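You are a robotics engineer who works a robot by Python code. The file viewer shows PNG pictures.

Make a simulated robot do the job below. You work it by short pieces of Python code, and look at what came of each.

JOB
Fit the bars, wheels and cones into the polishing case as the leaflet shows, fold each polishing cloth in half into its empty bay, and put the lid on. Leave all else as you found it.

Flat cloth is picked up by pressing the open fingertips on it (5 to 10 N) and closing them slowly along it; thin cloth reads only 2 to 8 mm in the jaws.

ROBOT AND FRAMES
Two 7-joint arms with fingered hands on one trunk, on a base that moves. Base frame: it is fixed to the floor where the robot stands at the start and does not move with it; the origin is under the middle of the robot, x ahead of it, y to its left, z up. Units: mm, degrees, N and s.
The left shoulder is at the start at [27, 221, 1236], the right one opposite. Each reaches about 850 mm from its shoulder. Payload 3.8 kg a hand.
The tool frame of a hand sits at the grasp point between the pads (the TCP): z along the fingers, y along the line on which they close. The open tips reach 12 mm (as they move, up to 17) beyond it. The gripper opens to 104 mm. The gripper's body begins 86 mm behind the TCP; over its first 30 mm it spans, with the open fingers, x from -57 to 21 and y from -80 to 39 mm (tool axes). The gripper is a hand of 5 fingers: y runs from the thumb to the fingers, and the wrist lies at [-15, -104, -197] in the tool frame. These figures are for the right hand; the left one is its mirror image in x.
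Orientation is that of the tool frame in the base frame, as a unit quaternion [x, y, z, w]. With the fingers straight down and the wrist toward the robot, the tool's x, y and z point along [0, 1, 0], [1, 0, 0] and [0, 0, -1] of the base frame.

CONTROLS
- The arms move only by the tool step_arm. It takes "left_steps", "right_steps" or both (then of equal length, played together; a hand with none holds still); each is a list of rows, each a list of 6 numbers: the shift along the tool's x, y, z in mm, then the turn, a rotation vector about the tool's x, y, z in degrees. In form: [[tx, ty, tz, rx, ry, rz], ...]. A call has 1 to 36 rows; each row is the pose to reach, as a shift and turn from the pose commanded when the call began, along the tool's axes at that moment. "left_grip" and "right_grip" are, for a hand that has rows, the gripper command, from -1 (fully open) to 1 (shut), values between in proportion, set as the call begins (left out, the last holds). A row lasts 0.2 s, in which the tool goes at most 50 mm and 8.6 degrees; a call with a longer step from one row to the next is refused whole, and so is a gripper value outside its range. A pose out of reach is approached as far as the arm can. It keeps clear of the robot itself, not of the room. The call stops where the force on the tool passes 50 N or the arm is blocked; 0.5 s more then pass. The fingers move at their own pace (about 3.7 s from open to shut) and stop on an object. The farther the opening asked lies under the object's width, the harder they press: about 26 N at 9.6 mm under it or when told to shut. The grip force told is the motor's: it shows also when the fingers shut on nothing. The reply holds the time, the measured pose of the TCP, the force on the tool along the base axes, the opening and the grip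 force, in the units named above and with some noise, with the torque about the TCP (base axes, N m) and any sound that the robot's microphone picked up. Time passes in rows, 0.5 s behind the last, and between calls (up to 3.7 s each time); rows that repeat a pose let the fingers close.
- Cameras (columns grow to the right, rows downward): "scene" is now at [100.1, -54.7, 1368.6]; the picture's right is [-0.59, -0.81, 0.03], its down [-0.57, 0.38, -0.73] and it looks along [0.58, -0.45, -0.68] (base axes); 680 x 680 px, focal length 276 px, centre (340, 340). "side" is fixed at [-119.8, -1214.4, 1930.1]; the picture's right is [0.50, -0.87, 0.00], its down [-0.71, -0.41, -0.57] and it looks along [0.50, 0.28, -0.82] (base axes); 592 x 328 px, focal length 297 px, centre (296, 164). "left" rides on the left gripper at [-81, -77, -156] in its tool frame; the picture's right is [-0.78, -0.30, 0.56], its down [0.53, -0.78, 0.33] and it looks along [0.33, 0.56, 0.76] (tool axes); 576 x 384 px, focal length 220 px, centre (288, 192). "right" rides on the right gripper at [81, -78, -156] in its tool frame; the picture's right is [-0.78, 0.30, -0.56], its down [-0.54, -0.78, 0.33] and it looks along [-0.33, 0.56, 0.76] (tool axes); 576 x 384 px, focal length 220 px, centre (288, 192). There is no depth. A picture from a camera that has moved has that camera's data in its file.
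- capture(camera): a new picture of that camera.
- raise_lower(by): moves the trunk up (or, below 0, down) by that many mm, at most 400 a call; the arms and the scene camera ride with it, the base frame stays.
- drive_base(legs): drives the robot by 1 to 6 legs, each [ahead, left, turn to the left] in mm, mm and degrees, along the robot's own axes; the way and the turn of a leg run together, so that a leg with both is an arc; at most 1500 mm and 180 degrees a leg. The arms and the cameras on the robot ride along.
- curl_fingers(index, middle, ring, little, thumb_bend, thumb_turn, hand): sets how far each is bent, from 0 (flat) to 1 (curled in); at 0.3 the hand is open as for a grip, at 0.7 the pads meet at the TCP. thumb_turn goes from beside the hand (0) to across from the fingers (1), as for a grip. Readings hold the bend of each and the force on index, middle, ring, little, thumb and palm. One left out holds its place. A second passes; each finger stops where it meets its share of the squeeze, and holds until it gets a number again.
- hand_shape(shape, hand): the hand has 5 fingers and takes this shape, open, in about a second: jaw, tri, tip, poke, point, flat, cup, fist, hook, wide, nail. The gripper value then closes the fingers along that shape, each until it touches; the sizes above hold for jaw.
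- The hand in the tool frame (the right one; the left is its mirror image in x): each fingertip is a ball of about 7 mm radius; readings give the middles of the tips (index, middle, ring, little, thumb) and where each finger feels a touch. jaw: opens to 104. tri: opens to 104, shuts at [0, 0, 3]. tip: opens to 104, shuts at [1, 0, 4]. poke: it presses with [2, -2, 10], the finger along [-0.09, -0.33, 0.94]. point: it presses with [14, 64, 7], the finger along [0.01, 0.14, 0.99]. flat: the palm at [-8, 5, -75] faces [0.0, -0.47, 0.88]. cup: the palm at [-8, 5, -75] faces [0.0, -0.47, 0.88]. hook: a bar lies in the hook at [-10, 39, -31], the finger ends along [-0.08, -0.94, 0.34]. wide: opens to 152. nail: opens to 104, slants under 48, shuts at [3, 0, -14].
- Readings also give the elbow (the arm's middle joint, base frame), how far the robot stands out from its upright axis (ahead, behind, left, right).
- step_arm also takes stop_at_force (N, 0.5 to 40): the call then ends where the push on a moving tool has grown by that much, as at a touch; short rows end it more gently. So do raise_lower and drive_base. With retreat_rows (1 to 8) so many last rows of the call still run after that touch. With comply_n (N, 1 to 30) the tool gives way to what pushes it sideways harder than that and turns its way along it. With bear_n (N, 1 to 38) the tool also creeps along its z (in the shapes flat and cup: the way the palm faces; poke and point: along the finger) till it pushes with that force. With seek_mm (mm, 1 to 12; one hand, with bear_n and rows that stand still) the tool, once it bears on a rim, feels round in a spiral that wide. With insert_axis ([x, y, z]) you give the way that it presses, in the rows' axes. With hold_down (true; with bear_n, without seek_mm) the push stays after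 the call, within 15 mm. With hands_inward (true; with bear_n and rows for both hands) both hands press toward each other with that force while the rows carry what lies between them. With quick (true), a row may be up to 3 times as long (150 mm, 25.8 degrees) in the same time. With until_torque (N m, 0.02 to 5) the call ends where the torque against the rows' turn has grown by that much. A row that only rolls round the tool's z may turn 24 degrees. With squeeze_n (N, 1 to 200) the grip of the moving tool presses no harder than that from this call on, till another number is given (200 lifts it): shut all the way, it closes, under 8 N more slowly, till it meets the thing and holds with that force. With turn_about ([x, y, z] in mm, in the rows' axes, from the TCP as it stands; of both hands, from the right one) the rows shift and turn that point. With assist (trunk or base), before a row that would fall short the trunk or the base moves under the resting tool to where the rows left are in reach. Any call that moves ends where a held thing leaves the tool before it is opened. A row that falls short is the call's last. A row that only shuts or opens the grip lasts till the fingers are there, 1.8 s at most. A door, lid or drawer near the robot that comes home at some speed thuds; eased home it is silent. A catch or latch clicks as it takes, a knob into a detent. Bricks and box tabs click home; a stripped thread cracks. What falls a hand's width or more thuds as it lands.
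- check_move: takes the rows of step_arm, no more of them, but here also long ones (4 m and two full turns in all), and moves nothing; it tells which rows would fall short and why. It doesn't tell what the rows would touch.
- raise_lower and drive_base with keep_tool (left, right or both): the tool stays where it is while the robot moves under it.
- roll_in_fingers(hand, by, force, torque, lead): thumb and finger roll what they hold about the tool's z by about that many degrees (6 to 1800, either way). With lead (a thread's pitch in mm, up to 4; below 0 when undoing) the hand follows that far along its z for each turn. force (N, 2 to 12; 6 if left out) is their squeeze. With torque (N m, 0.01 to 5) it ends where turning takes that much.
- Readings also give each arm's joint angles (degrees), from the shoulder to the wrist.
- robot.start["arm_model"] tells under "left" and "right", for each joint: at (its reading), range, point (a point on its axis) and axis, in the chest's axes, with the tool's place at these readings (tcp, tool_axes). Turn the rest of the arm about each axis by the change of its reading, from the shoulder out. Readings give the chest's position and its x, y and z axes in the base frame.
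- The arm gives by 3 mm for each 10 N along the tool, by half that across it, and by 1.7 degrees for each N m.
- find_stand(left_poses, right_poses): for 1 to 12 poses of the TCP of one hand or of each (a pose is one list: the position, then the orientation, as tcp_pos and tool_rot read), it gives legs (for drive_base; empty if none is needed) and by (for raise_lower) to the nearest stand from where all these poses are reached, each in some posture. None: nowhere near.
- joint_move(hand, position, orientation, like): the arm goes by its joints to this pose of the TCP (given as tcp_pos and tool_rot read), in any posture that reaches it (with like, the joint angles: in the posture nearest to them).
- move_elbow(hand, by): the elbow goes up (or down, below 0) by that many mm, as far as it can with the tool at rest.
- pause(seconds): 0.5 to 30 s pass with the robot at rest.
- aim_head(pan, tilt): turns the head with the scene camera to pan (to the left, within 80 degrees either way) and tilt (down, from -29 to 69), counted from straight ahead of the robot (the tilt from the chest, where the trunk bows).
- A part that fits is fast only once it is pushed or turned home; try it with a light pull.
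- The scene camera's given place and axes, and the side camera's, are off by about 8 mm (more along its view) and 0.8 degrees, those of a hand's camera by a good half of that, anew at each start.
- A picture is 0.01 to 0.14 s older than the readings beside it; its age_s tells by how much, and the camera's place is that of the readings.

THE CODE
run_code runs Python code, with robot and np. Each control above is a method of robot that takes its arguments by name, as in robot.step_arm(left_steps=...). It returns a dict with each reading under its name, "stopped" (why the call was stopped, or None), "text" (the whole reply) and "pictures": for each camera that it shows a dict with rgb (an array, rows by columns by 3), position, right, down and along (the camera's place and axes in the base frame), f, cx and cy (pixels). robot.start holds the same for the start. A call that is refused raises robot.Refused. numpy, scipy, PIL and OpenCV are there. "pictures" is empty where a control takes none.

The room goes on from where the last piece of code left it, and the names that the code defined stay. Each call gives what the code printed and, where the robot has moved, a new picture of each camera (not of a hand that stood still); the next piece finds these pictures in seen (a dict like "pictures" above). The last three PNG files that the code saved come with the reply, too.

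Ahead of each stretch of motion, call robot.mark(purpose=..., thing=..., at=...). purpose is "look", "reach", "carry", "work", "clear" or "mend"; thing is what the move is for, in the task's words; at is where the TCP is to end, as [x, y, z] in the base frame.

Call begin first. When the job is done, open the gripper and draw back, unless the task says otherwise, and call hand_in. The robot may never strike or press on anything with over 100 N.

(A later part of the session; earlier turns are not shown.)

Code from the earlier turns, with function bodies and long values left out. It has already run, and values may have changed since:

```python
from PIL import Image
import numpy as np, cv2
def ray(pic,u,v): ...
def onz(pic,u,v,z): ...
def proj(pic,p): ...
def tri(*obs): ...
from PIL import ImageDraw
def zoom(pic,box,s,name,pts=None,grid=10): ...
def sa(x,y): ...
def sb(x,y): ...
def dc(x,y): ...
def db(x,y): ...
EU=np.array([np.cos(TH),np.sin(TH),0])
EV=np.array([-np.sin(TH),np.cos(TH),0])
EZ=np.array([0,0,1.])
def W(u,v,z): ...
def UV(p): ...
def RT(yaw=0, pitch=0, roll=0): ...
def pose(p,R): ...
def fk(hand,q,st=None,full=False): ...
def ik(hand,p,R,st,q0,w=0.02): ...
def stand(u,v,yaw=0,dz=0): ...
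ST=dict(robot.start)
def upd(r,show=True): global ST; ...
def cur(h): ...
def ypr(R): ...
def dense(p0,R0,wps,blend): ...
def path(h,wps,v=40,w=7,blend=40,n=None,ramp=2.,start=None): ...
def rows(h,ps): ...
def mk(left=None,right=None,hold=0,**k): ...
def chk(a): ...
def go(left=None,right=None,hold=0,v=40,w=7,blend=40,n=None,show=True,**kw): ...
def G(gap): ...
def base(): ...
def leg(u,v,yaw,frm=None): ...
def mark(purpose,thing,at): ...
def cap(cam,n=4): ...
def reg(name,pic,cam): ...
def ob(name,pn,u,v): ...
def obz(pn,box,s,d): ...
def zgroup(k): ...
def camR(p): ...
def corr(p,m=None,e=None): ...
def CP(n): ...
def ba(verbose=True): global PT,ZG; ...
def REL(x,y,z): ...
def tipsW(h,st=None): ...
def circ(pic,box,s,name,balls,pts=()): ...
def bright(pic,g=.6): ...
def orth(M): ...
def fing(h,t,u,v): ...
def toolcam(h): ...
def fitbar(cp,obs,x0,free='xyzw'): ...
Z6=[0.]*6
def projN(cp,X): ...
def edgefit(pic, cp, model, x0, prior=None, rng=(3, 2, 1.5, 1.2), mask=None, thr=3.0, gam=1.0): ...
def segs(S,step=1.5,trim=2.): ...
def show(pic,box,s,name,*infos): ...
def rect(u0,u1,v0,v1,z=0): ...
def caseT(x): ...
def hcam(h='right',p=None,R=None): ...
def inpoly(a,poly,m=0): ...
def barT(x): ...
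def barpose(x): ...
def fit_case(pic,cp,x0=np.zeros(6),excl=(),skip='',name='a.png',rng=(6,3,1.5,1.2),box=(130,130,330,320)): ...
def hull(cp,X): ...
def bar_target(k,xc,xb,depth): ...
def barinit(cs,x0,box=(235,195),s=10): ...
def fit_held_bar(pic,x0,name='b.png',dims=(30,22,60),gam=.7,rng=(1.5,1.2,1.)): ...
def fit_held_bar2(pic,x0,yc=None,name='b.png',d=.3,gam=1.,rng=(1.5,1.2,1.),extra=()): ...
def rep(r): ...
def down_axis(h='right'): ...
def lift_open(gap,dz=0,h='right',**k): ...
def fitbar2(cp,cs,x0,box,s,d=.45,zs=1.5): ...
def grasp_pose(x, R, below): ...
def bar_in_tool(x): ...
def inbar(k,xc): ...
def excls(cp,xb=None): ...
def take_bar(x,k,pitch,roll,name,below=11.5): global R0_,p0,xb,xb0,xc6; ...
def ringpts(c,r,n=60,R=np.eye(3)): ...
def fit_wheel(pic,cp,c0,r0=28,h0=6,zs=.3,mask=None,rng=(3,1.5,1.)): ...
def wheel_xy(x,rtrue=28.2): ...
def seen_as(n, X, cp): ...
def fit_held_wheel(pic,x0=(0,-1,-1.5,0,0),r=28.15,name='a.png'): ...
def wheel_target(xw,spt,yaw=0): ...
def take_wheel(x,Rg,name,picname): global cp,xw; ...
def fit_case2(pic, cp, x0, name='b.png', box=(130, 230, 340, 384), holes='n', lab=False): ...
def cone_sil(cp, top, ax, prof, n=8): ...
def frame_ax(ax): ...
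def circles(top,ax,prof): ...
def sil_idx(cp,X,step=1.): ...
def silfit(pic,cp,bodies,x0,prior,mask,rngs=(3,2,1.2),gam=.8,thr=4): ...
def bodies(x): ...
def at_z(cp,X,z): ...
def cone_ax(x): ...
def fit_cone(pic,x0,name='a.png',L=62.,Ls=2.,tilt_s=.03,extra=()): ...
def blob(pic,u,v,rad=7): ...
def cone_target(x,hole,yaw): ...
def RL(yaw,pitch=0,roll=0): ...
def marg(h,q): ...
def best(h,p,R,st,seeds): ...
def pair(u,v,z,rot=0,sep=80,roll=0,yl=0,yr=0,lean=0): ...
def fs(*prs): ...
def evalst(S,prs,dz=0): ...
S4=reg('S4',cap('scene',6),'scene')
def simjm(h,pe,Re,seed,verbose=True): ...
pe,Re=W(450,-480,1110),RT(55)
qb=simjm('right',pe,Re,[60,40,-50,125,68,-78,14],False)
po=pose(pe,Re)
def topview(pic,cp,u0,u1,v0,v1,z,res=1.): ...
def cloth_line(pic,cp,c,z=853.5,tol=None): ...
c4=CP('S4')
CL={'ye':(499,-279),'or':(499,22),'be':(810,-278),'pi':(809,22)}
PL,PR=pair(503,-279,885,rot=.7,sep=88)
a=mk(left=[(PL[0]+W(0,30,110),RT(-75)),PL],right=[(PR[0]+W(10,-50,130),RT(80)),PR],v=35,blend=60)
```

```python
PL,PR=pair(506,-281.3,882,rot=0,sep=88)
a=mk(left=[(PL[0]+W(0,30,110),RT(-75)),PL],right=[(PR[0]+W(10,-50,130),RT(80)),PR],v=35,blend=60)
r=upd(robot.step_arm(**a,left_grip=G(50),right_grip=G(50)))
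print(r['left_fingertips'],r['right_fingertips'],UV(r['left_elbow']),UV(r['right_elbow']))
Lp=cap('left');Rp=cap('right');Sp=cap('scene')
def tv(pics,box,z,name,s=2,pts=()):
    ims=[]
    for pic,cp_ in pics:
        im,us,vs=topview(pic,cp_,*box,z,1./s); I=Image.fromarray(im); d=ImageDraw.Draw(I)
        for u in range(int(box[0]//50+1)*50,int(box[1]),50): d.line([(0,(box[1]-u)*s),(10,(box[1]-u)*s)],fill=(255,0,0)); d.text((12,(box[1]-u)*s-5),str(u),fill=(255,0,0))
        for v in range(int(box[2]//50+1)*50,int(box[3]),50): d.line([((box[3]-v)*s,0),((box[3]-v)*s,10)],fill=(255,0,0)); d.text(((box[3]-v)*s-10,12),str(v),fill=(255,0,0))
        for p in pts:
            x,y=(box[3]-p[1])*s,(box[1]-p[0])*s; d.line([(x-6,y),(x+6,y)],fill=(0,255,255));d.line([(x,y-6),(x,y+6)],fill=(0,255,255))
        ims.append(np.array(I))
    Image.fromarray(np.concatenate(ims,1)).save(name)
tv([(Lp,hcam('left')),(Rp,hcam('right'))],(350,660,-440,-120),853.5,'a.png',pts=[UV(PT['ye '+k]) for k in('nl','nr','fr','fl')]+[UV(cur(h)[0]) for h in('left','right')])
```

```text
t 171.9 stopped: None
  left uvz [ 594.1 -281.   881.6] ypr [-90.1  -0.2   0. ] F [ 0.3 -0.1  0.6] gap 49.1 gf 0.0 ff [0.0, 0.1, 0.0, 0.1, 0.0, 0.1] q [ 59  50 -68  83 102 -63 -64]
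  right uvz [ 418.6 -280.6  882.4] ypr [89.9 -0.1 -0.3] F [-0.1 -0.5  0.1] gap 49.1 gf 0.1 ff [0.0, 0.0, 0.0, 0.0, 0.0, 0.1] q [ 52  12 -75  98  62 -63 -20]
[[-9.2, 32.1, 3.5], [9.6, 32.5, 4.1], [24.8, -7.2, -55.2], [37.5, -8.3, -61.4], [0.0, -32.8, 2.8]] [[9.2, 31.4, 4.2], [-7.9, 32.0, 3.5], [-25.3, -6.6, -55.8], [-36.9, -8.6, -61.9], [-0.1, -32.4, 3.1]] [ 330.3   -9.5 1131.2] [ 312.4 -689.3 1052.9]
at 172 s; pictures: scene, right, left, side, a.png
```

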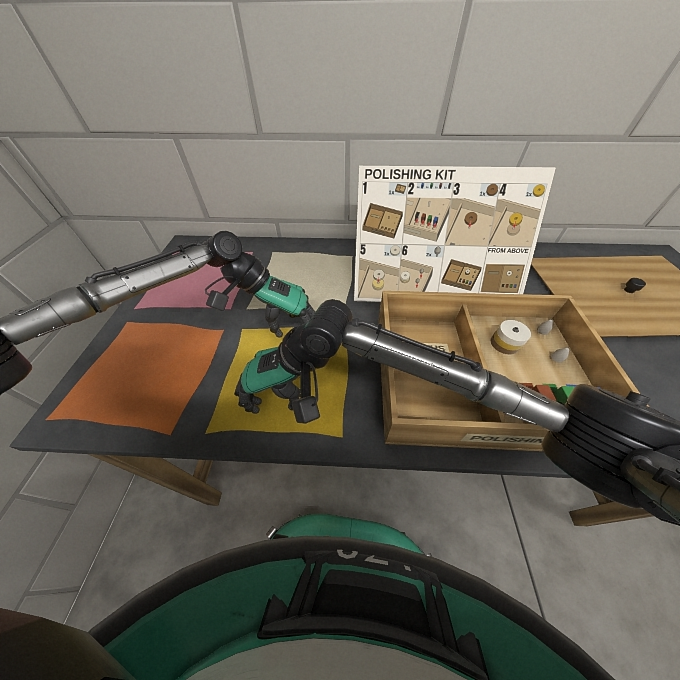

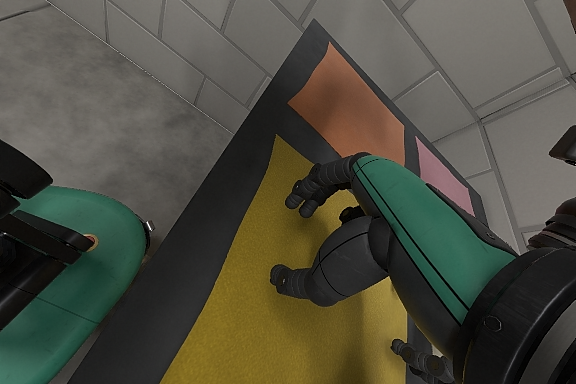

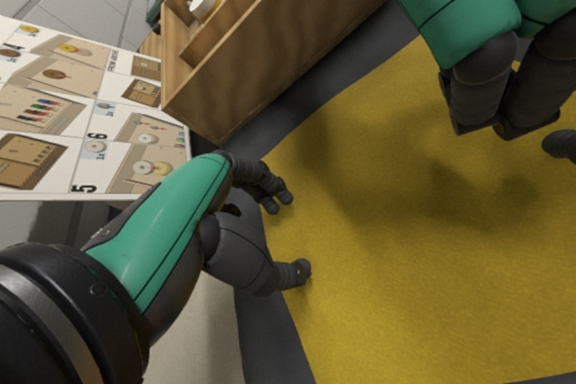

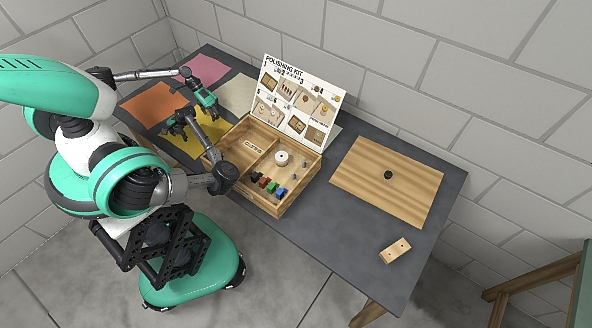

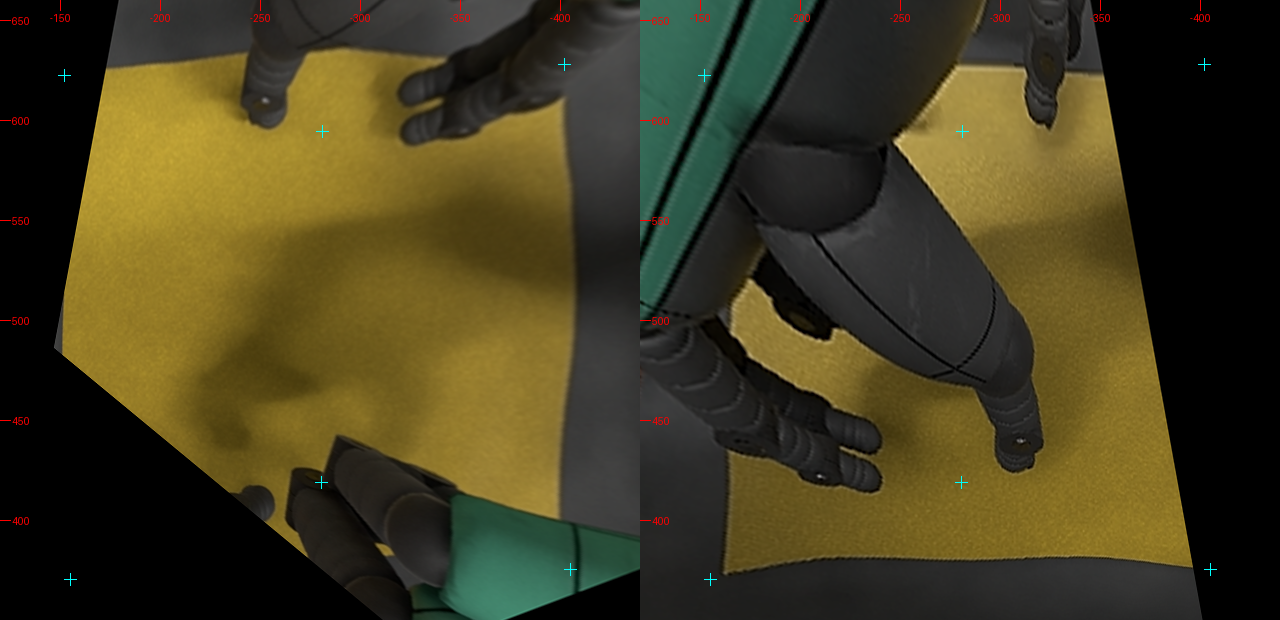

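```python
mark('work','yellow polishing cloth',W(418,-285,865))
def rel_rows(h,ds): 
    R=cur(h)[1]; return [[float(x) for x in R.T@d]+[0.,0.,0.] for d in ds]
def press_rows(h,d,n=6): return rel_rows(h,[d*.5,d]+[d]*(n-2))
r=upd(robot.step_arm(left_steps=press_rows('left',W(0,3.5,-6)),right_steps=press_rows('right',W(0,-4,-6)),bear_n=7))
```

```text
t 173.5 stopped: None
  left uvz [ 594.4 -277.9  867.2] ypr [-90.   -0.   -0.1] F [-0.   0.4  4.5] gap 49.7 gf 0.0 ff [0.1, 0.0, 0.0, 0.0, 0.0, 0.0] q [ 58  49 -68  82 102 -62 -66]
  right uvz [ 417.8 -284.6  859.8] ypr [89.9 -0.  -0.3] F [ 0.  -0.2  0.5] gap 49.1 gf 0.1 ff [0.0, 0.1, 0.1, 0.0, 0.0, 0.0] q [ 50  13 -76  96  62 -61 -22]
at 173 s; pictures: scene, right, left, side
```

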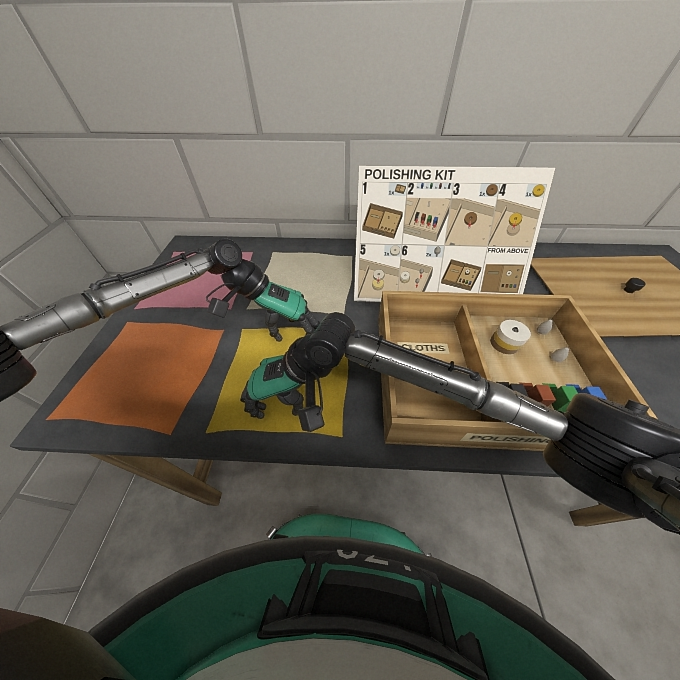

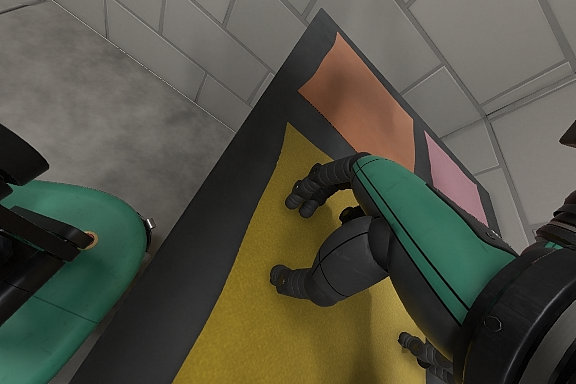

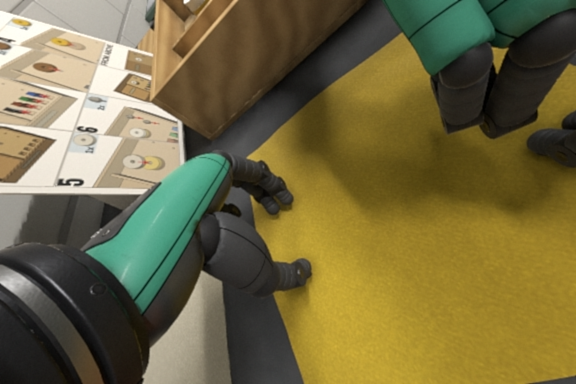

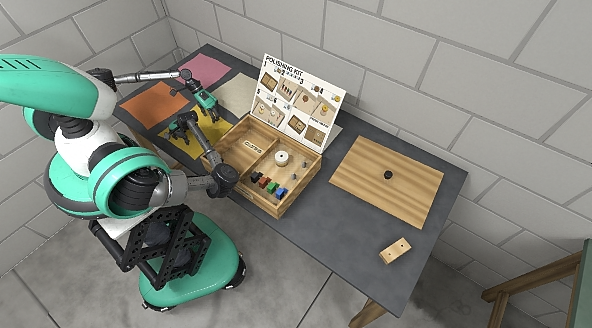

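```python
r=upd(robot.step_arm(left_steps=[Z6]*4,right_steps=[Z6]*4,bear_n=7))
if min(r['left_ft_force'][2],r['right_ft_force'][2])>3.5:
    r=upd(robot.step_arm(left_steps=[Z6]*10,right_steps=[Z6]*10,bear_n=7,left_grip=1,right_grip=1,squeeze_n=20))
    print(r['left_fingertips'],r['right_fingertips'])
```

```text
t 174.8 stopped: None
  left uvz [ 594.2 -277.7  867.2] ypr [-90.    0.1  -0.2] F [-0.5  1.2  6.9] gap 49.7 gf 0.0 ff [0.0, 0.0, 0.0, 0.0, 0.0, 0.0] q [ 58  49 -68  82 102 -62 -66]
  right uvz [ 417.8 -284.5  859.8] ypr [90.  -0.1 -0.1] F [ 0.1 -0.9  6.5] gap 50.0 gf 0.1 ff [0.1, 0.1, 0.0, 0.0, 0.0, 0.1] q [ 50  13 -76  96  62 -61 -22]
t 177.8 stopped: stopped in row 3 (left hand): the held thing left the tool; the commanded pose is now the measured one
  left uvz [ 594.5 -278.9  867.2] ypr [-90.    0.1  -0.1] F [ 0.1 -1.4  3.4] gap 4.6 gf 0.1 ff [0.0, 0.0, 0.0, 0.0, 0.0, 0.0] q [ 58  49 -68  82 102 -62 -66]
  right uvz [ 420.1 -283.4  859.8] ypr [89.8  0.3 -0. ] F [0.8 2.6 7.8] gap 0.0 gf 0.1 ff [0.0, 0.0, 0.1, 0.0, 0.0, 0.0] q [ 50  12 -76  96  62 -60 -22]
[[-7.7, 11.4, 3.9], [8.5, 16.0, 4.4], [24.8, -7.2, -55.2], [35.8, -8.2, -62.0], [0.4, -3.1, 3.0]] [[8.9, 2.2, 4.0], [-9.0, 4.9, 3.7], [-25.3, -6.6, -55.8], [-35.7, -7.5, -62.2], [-1.8, -5.9, 2.6]]
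at 178 s; pictures: scene, right, left, side
```

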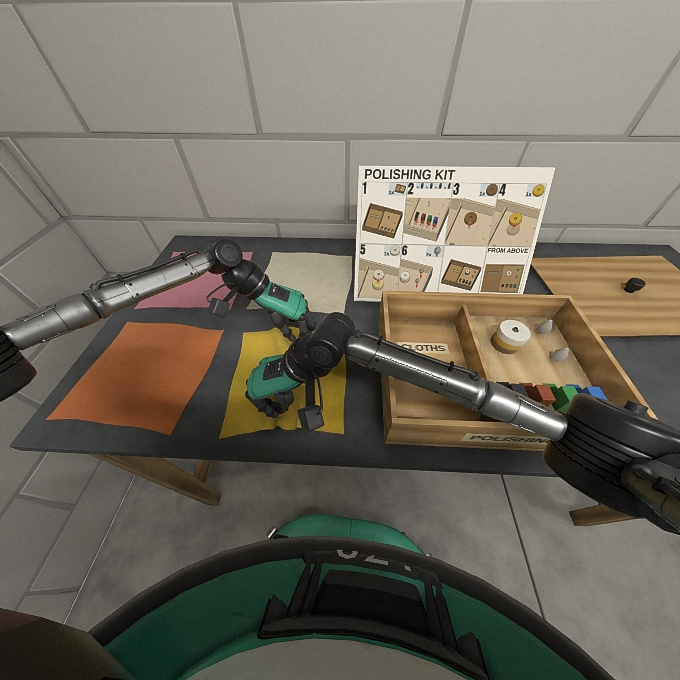

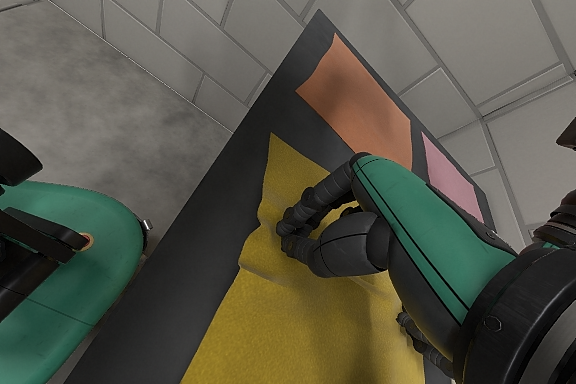

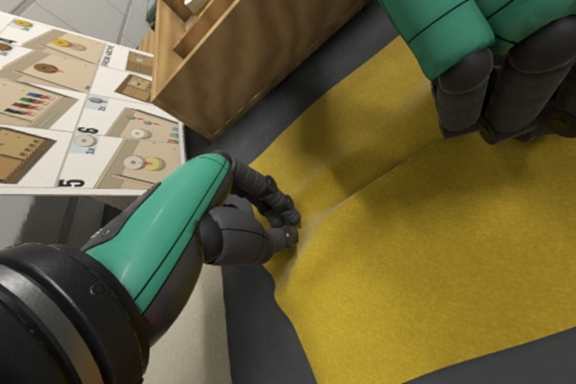

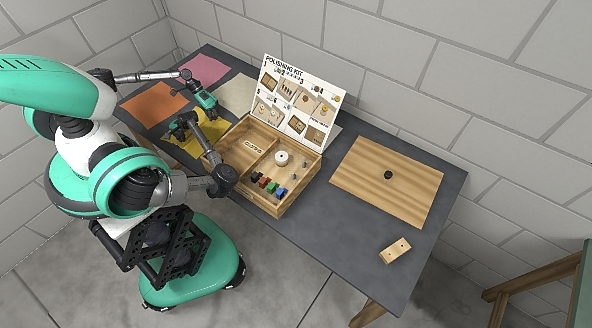

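```python
print(r['text'])
Lp=cap('left');Rp=cap('right')
zoom(bright(Lp,.7),(220,150,380,320),6,'a.png'); zoom(bright(Rp,.7),(220,160,380,330),6,'b.png')
```

```text
clock: 177.8
left_tcp_pos: [557.9, -346.4, 867.2]
left_tool_rot: [0.998, -0.058, 0.001, 0.001]
left_ft_force: [0.8, -1.7, 4.9]
left_mean force: [-0.1, -1.44, 3.36]
left_moment: [-0.01, 0.0, -0.01]
left_finger_gap: 4.6
left_gripper_force: 0.1
left_shape: tri
left_bend: [0.67, 0.63, 0.95, 0.96, 0.7, 1.0]
left_finger forces: [0.0, 0.0, 0.0, 0.0, 0.0, 0.0]
left_fingertips: [[-7.7, 11.4, 3.9], [8.5, 16.0, 4.4], [24.8, -7.2, -55.2], [35.8, -8.2, -62.0], [0.4, -3.1, 3.0]]
left_joint angles: [57.5, 48.9, -67.5, 81.7, 102.2, -62.4, -66.0]
left_elbow: [325.0, -49.9, 1125.1]
right_tcp_pos: [384.2, -330.5, 859.8]
right_tool_rot: [0.06, 0.998, 0.003, 0.0]
right_ft_force: [0.5, 0.7, 3.4]
right_mean force: [1.05, 2.5, 7.82]
right_moment: [0.03, -0.05, 0.01]
right_finger_gap: 0.0
right_gripper_force: 0.1
right_shape: tri
right_bend: [0.7, 0.71, 0.95, 0.96, 0.7, 1.0]
right_finger forces: [0.0, 0.0, 0.1, 0.0, 0.0, 0.0]
right_fingertips: [[8.9, 2.2, 4.0], [-9.0, 4.9, 3.7], [-25.3, -6.6, -55.8], [-35.7, -7.5, -62.2], [-1.8, -5.9, 2.6]]
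right_joint angles: [49.9, 12.5, -76.3, 95.7, 61.5, -60.3, -22.2]
right_elbow: [222.9, -722.8, 1044.9]
left joints allow a turn about the tool's z of: [120.0, -210.0]
right joints allow a turn about the tool's z of: [100.0, -90.0]
trunk travel left (down, up): [-313.0, 144.0]
robot x, y, heading: [37.5, -422.6, -12.0]
stands out: [560.0, 350.0, 500.0, 330.0]
chest position: [24.1, -419.4, 1241.7]
chest axes: [[0.9773, -0.2047, -0.0556], [0.205, 0.9788, 0.0002], [0.0544, -0.0116, 0.9985]]
head pan, tilt: [8.0, 48.0]
stopped in row 3 (left hand): the held thing left the tool; the commanded pose is now the measured one
at 181 s; pictures: a.png, b.png
```

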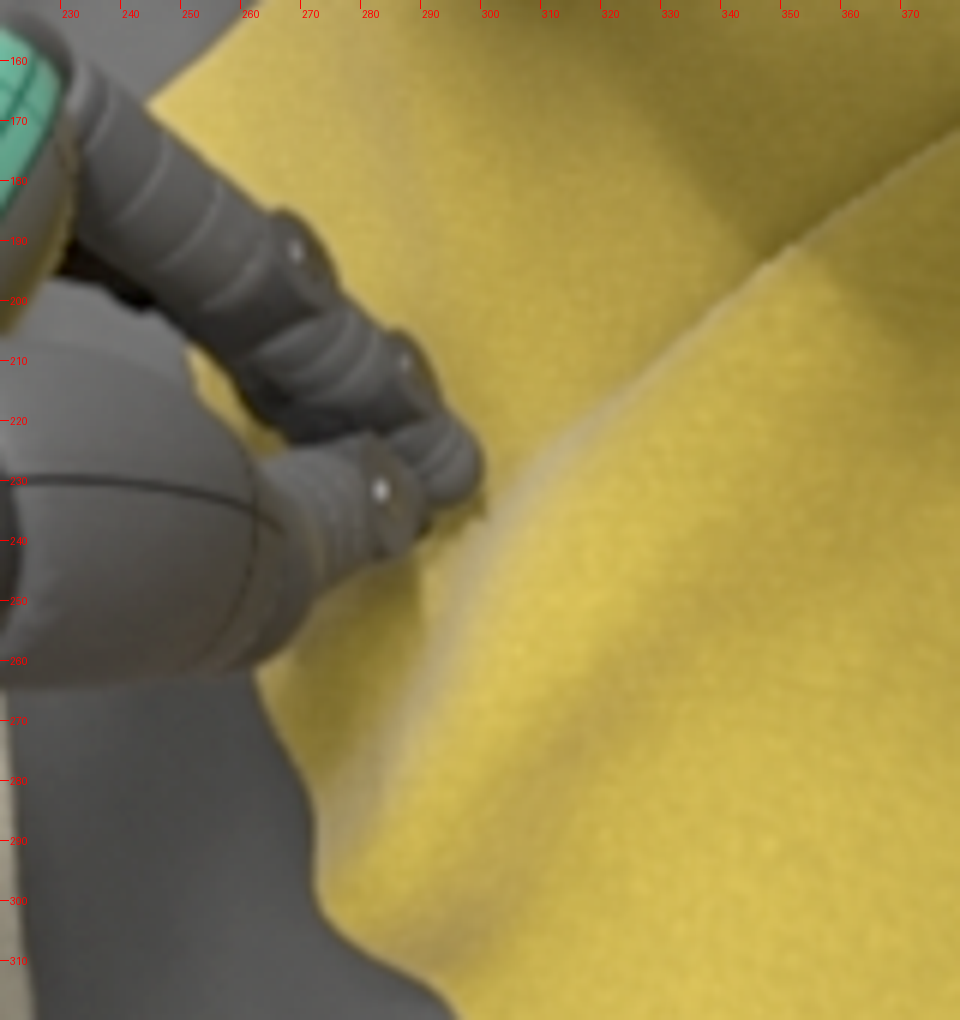

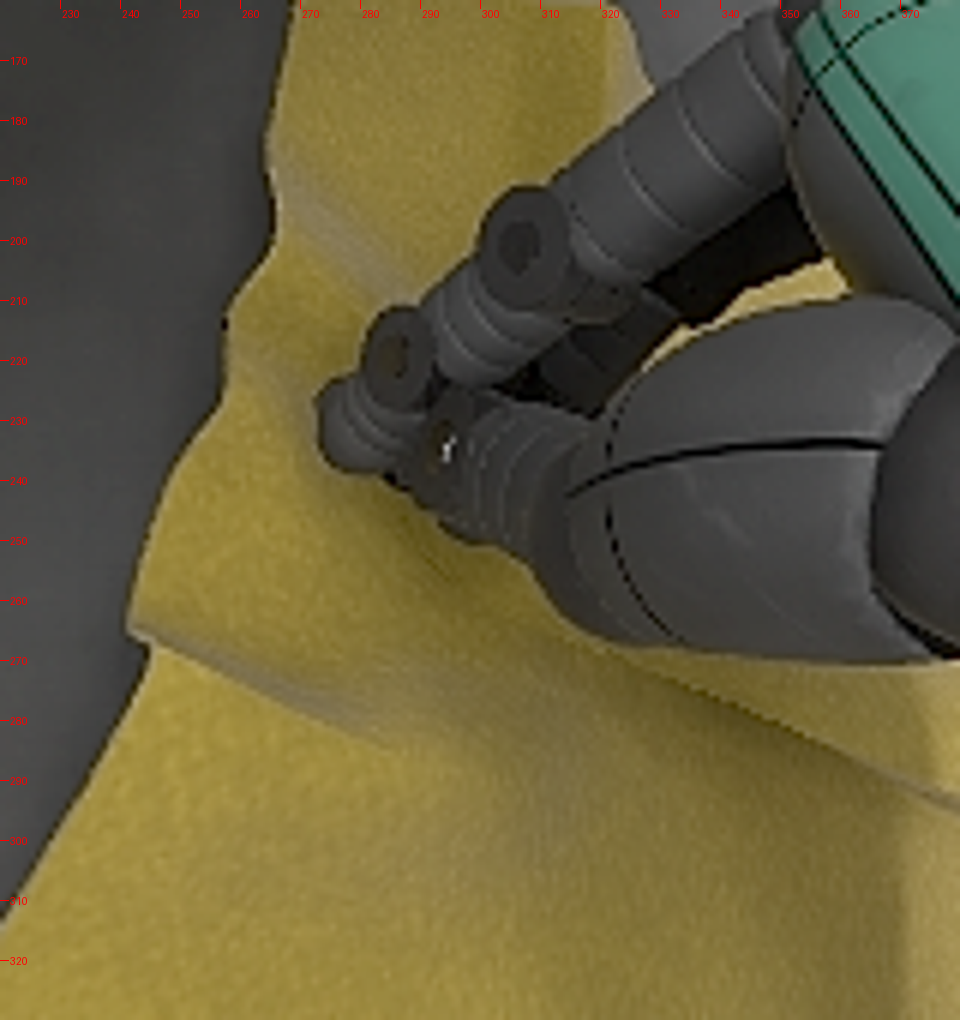

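```python
mark('carry','yellow polishing cloth',W(420,-283,890))
def up_rows(h,dz,n): return rel_rows(h,[EZ*dz*(i+1)/n for i in range(n)])
r=upd(robot.step_arm(left_steps=up_rows('left',30,4),right_steps=up_rows('right',30,4)))
print(r['left_fingertips'],r['right_fingertips'])
Lp=cap('left',2);Rp=cap('right',2)
zoom(bright(Lp,.7),(220,150,380,320),6,'a.png'); zoom(bright(Rp,.7),(220,160,380,330),6,'b.png')
```

```text
t 182.1 stopped: None
  left uvz [ 594.2 -278.2  895.8] ypr [-90.  -0.  -0.] F [0.2 0.1 0.2] gap 0.0 gf 3.3 ff [0.0, 0.1, 0.1, 0.0, 0.1, 0.0] q [ 59  50 -66  85 102 -65 -63]
  right uvz [ 420.  -283.   888.2] ypr [89.9  0.3 -0.1] F [0.  0.  0.2] gap 0.0 gf 2.8 ff [0.0, 0.0, 0.0, 0.0, 0.0, 0.0] q [ 52  13 -75  99  62 -64 -20]
[[-8.2, 1.0, 4.6], [9.2, 11.5, 4.3], [25.0, -4.1, -66.5], [37.7, -5.2, -70.9], [2.0, -2.2, 0.7]] [[9.6, 4.1, 3.5], [-7.7, 1.0, 2.9], [-24.5, -7.4, -58.4], [-36.3, -8.6, -63.9], [1.5, -0.2, 1.2]]
at 182 s; pictures: scene, right, left, side, a.png, b.png
```

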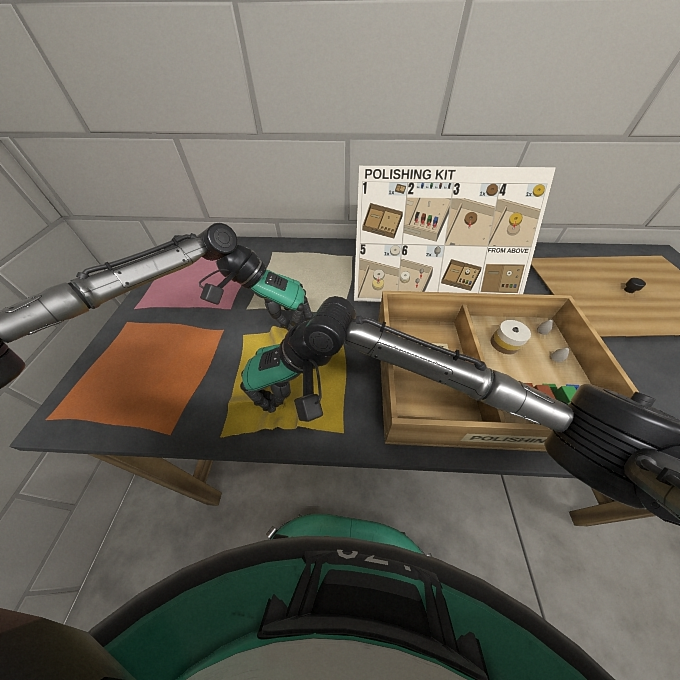

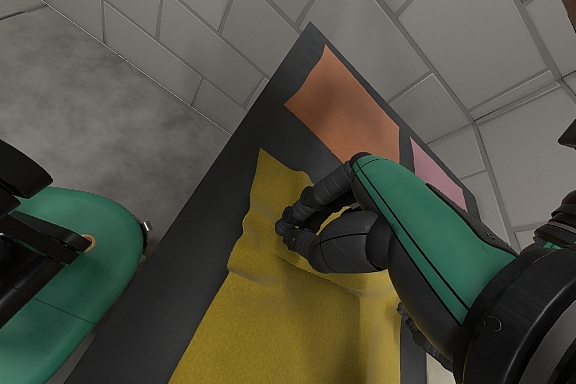

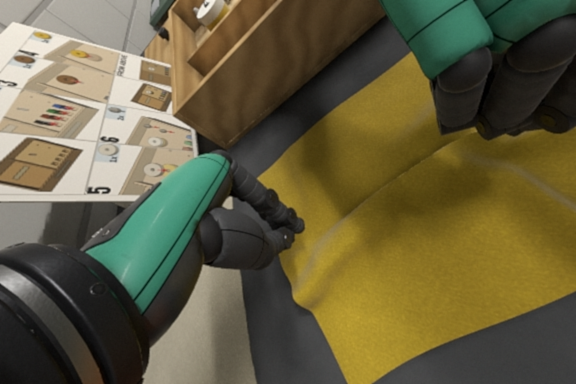

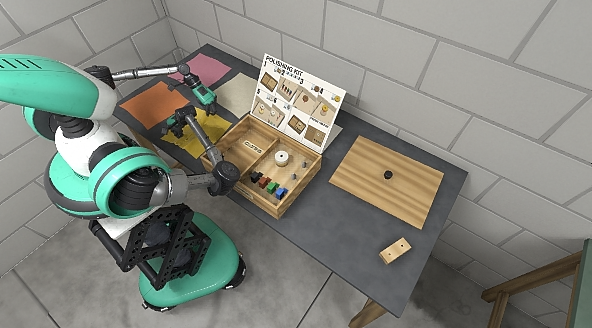

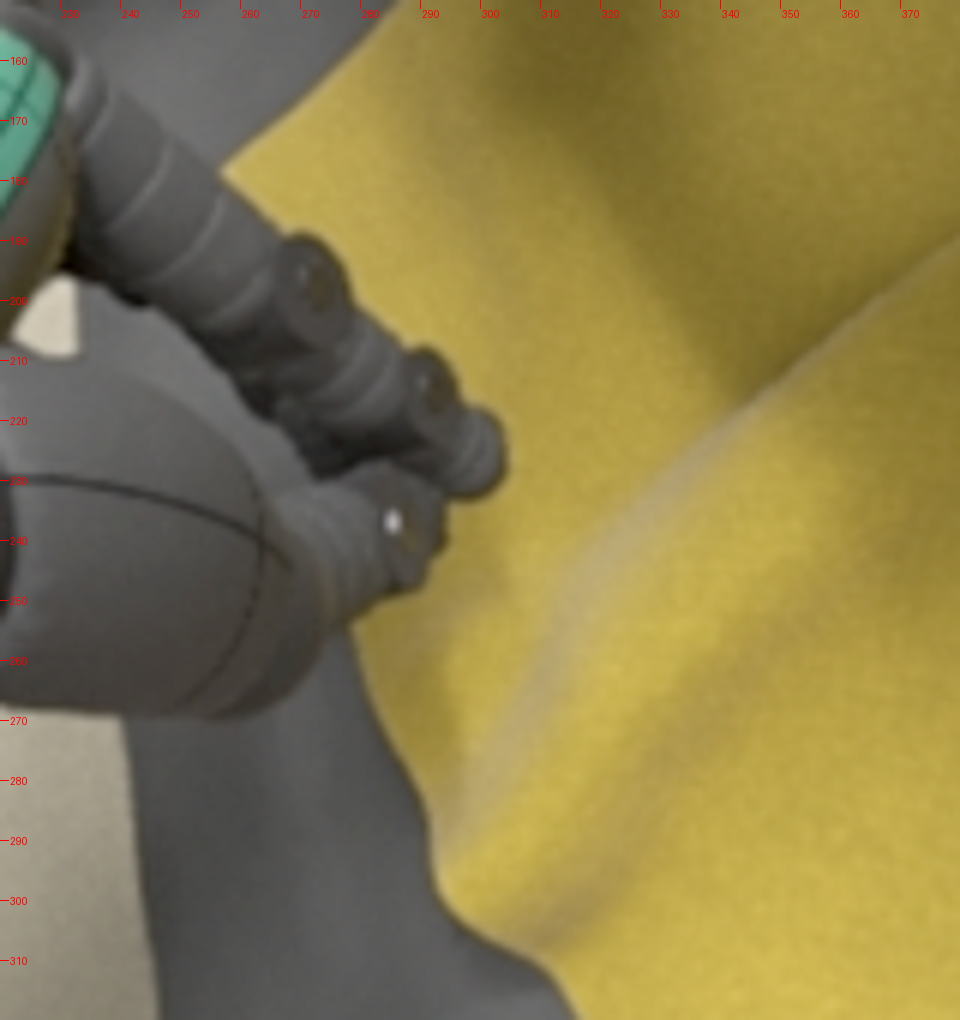

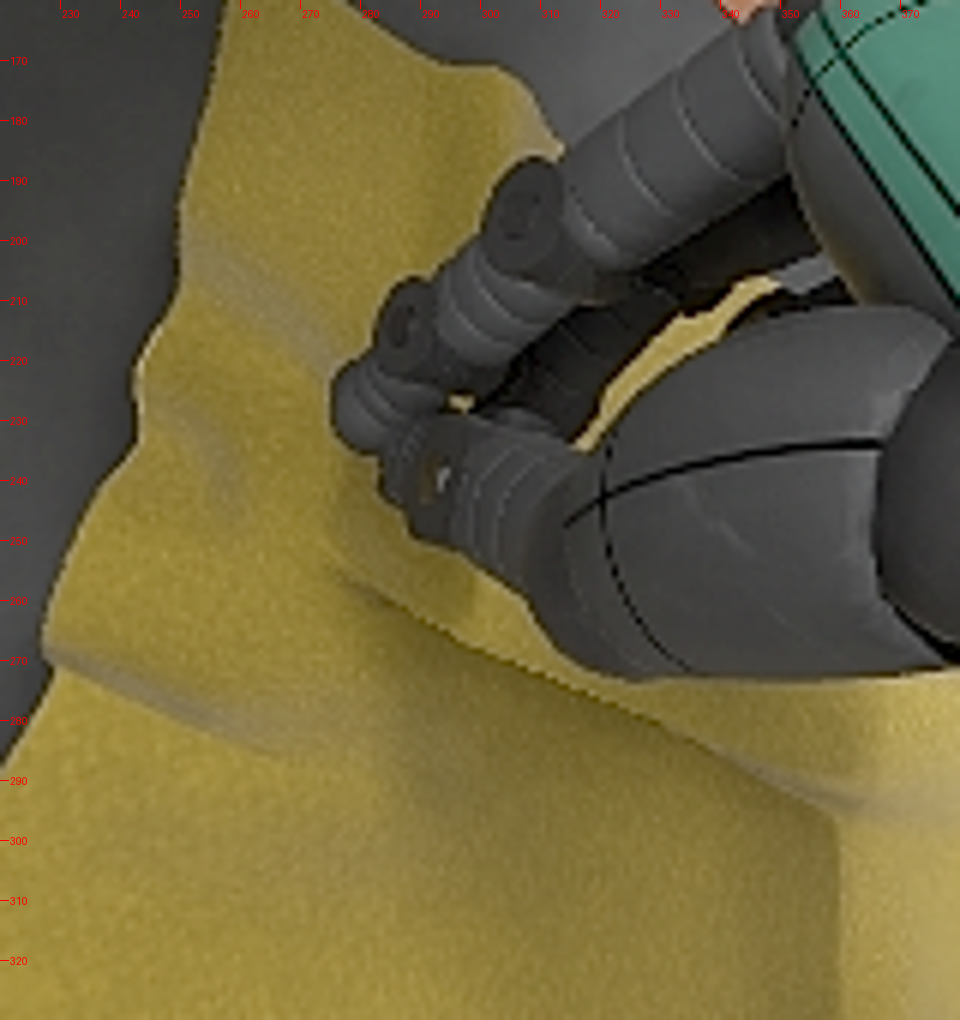

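```python
Sp=cap('scene',4); Dp=cap('side',4); Lp=cap('left',3); Rp=cap('right',3)
Sp['cam']='scene'; Dp['cam']='side'
yc=[UV(PT['ye '+k]) for k in('nl','nr','fr','fl')]
tv([(bright(Sp,.8),corr(Sp)),(bright(Dp,.8),corr(Dp))],(350,660,-440,-120),853.5,'a.png',pts=yc)
tv([(bright(Lp,.8),hcam('left')),(bright(Rp,.8),hcam('right'))],(350,660,-440,-120),853.5,'b.png',pts=yc+[UV(cur(h)[0]) for h in('left','right')])
```

```text
at 182 s; pictures: a.png, b.png
```

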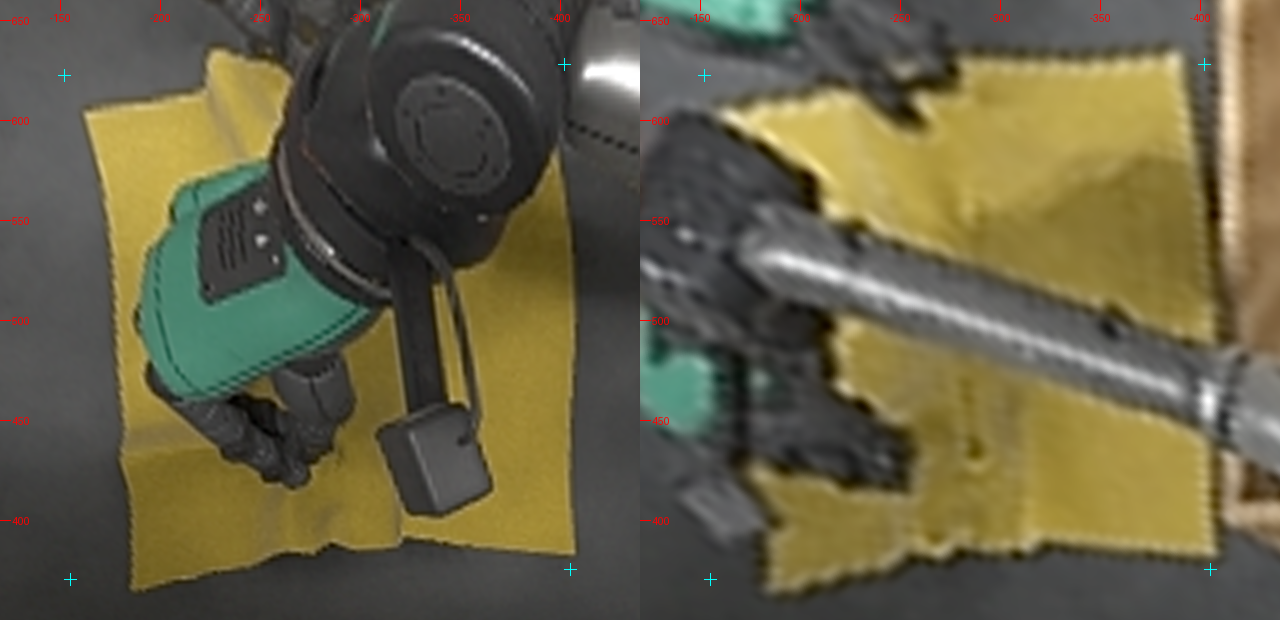

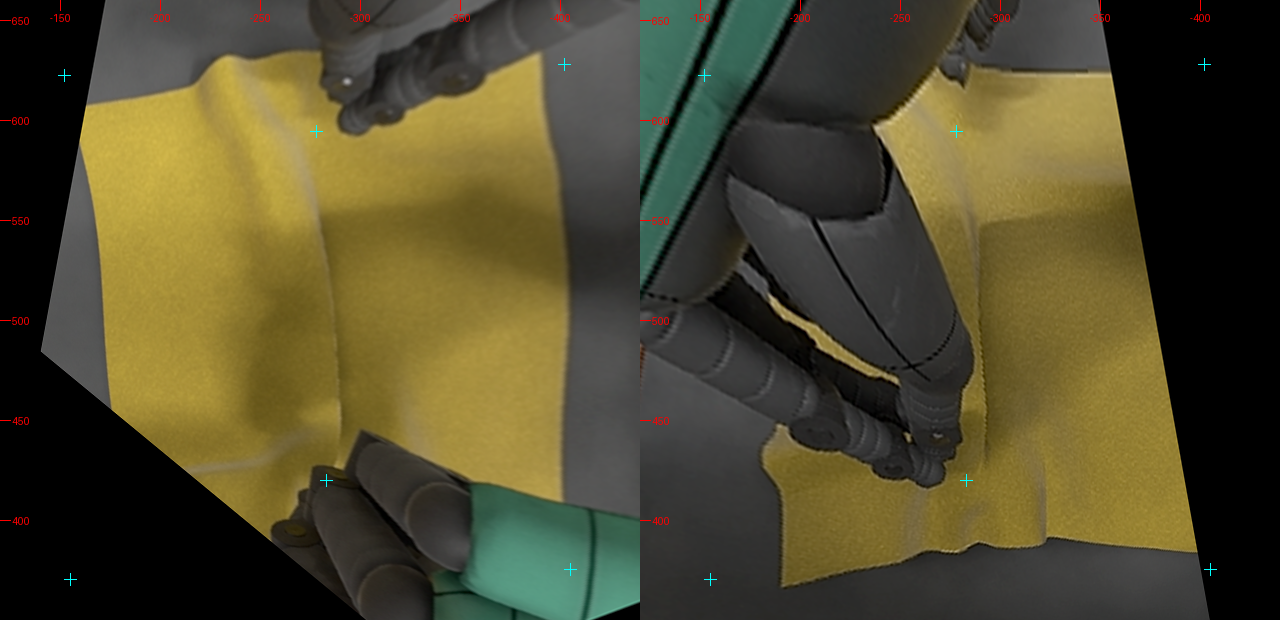

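```python
mark('mend','yellow polishing cloth',W(420,-295,860))
for h in('left','right'): r=upd(robot.hand_shape(shape='jaw',hand=h),False)
M0={h:(np.array(r[h+'_ft_force']),np.array(r[h+'_moment'])) for h in('left','right')}
def share(r):
    for h in('left','right'):
        R=cur(h)[1]; F=R.T@(np.array(r[h+'_ft_force'])-M0[h][0]); M=R.T@(np.array(r[h+'_moment'])-M0[h][1])
        print(h,'F tool',F,'M tool',np.round(M,2).tolist(),'centre of pressure y',round(1000*M[0]/F[2]) if abs(F[2])>1 else None,r[h+'_fingertips'])
r=go(left=[(W(594,-277,869),RT(-90,1.2))],right=[(W(419,-295.5,862),RT(90,1.2))],v=12,show=False)
r=upd(robot.step_arm(left_steps=[Z6]*5,right_steps=[Z6]*5,bear_n=8)); share(r)
```

```text
t 187.1 stopped: None
  left uvz [ 593.9 -276.8  866. ] ypr [-90.    1.6  -0.4] F [-0.2  1.5  5.9] gap 96.4 gf 0.1 ff [0.0, 0.1, 0.0, 0.0, 0.1, 0.0] q [ 56  49 -66  81 103 -62 -68]
  right uvz [ 419.2 -294.9  857.9] ypr [89.8  1.2  0.2] F [ 0.3 -0.1  5.6] gap 98.3 gf 0.0 ff [0.1, 0.0, 0.0, 0.1, 0.1, 0.0] q [ 49  15 -76  98  62 -60 -23]
left F tool [-0.9 -1.9 -9. ] M tool [-0.2, 0.09, -0.06] centre of pressure y 22 [[-5.9, 58.9, 2.9], [10.7, 59.0, 4.1], [27.6, 59.3, 0.6], [43.2, 55.6, -19.2], [-0.3, -60.1, 1.3]]
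right F tool [-1.1  0.1 -8.7] M tool [0.22, -0.03, 0.05] centre of pressure y -25 [[6.2, 57.4, 3.5], [-11.3, 58.9, 3.8], [-28.0, 58.8, -0.5], [-42.7, 56.0, -18.3], [0.5, -60.3, 1.2]]
at 187 s; pictures: scene, right, left, side
```

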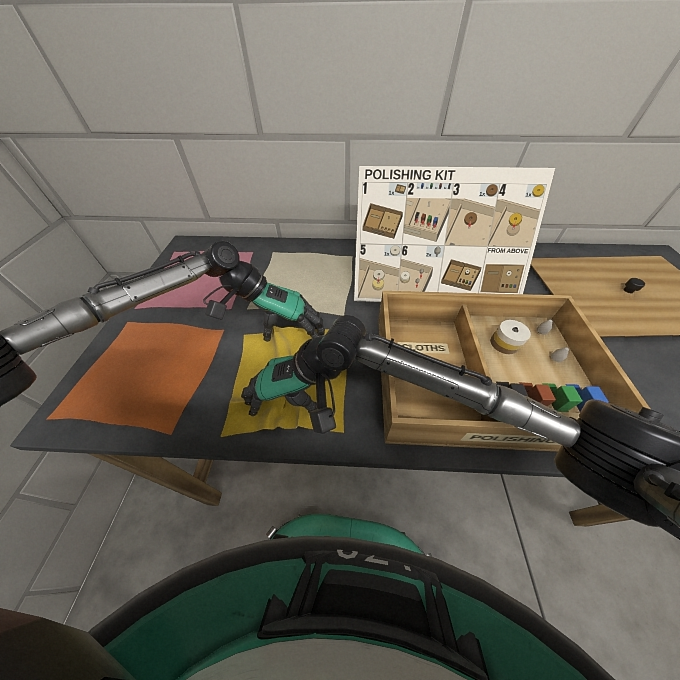

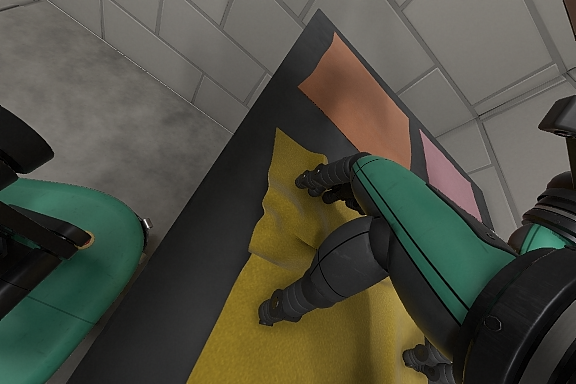

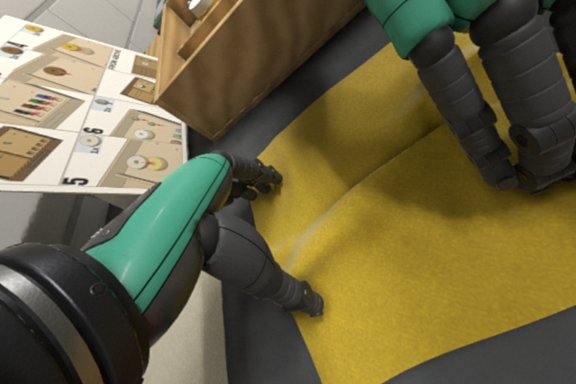

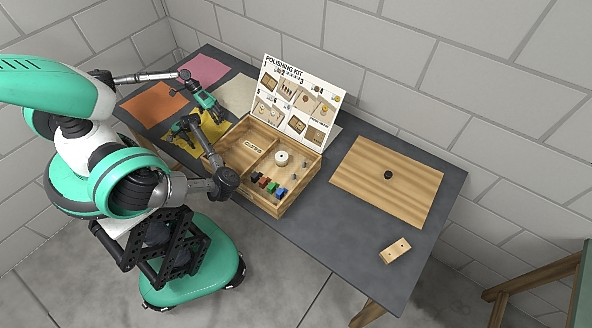

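```python
rl=[0.,0.,0.,-0.7,0.,0.]
r=upd(robot.step_arm(left_steps=[rl]*20,right_steps=[Z6]*20,bear_n=8,left_grip=1,right_grip=1,squeeze_n=7.5)); share(r)
Lp=cap('left',2);Rp=cap('right',2)
zoom(bright(Lp,.7),(220,150,380,320),6,'a.png'); zoom(bright(Rp,.7),(220,160,380,330),6,'b.png')
```

```text
t 193.7 stopped: None
  left uvz [ 593.8 -275.6  867.1] ypr [-90.1   1.1  -0.4] F [-0.1  1.   8.2] gap 60.8 gf 7.9 ff [0.1, 0.0, 0.0, 0.0, 0.0, 0.0] q [ 56  49 -66  82 103 -62 -68]
  right uvz [ 419.4 -297.3  859.7] ypr [89.9  0.6  0.3] F [-0.4 -2.7  8.4] gap 70.2 gf 7.8 ff [0.1, 0.1, 0.0, 0.0, 0.0, 0.1] q [ 49  15 -76  98  62 -60 -23]
left F tool [-0.1 -4.3 -7.7] M tool [0.48, 0.05, -0.02] centre of pressure y -62 [[-6.5, 20.3, 2.6], [10.9, 23.0, 3.0], [27.7, 21.3, 1.3], [41.4, 22.7, -12.2], [0.4, -48.6, 3.8]]
right F tool [-0.  -4.9 -8.2] M tool [0.42, 0.01, -0.0] centre of pressure y -52 [[5.8, 43.5, 5.3], [-11.1, 37.0, 4.1], [-27.2, 39.0, -0.3], [-43.1, 40.0, -12.5], [-0.4, -42.9, 4.2]]
at 194 s; pictures: scene, right, left, side, a.png, b.png
```

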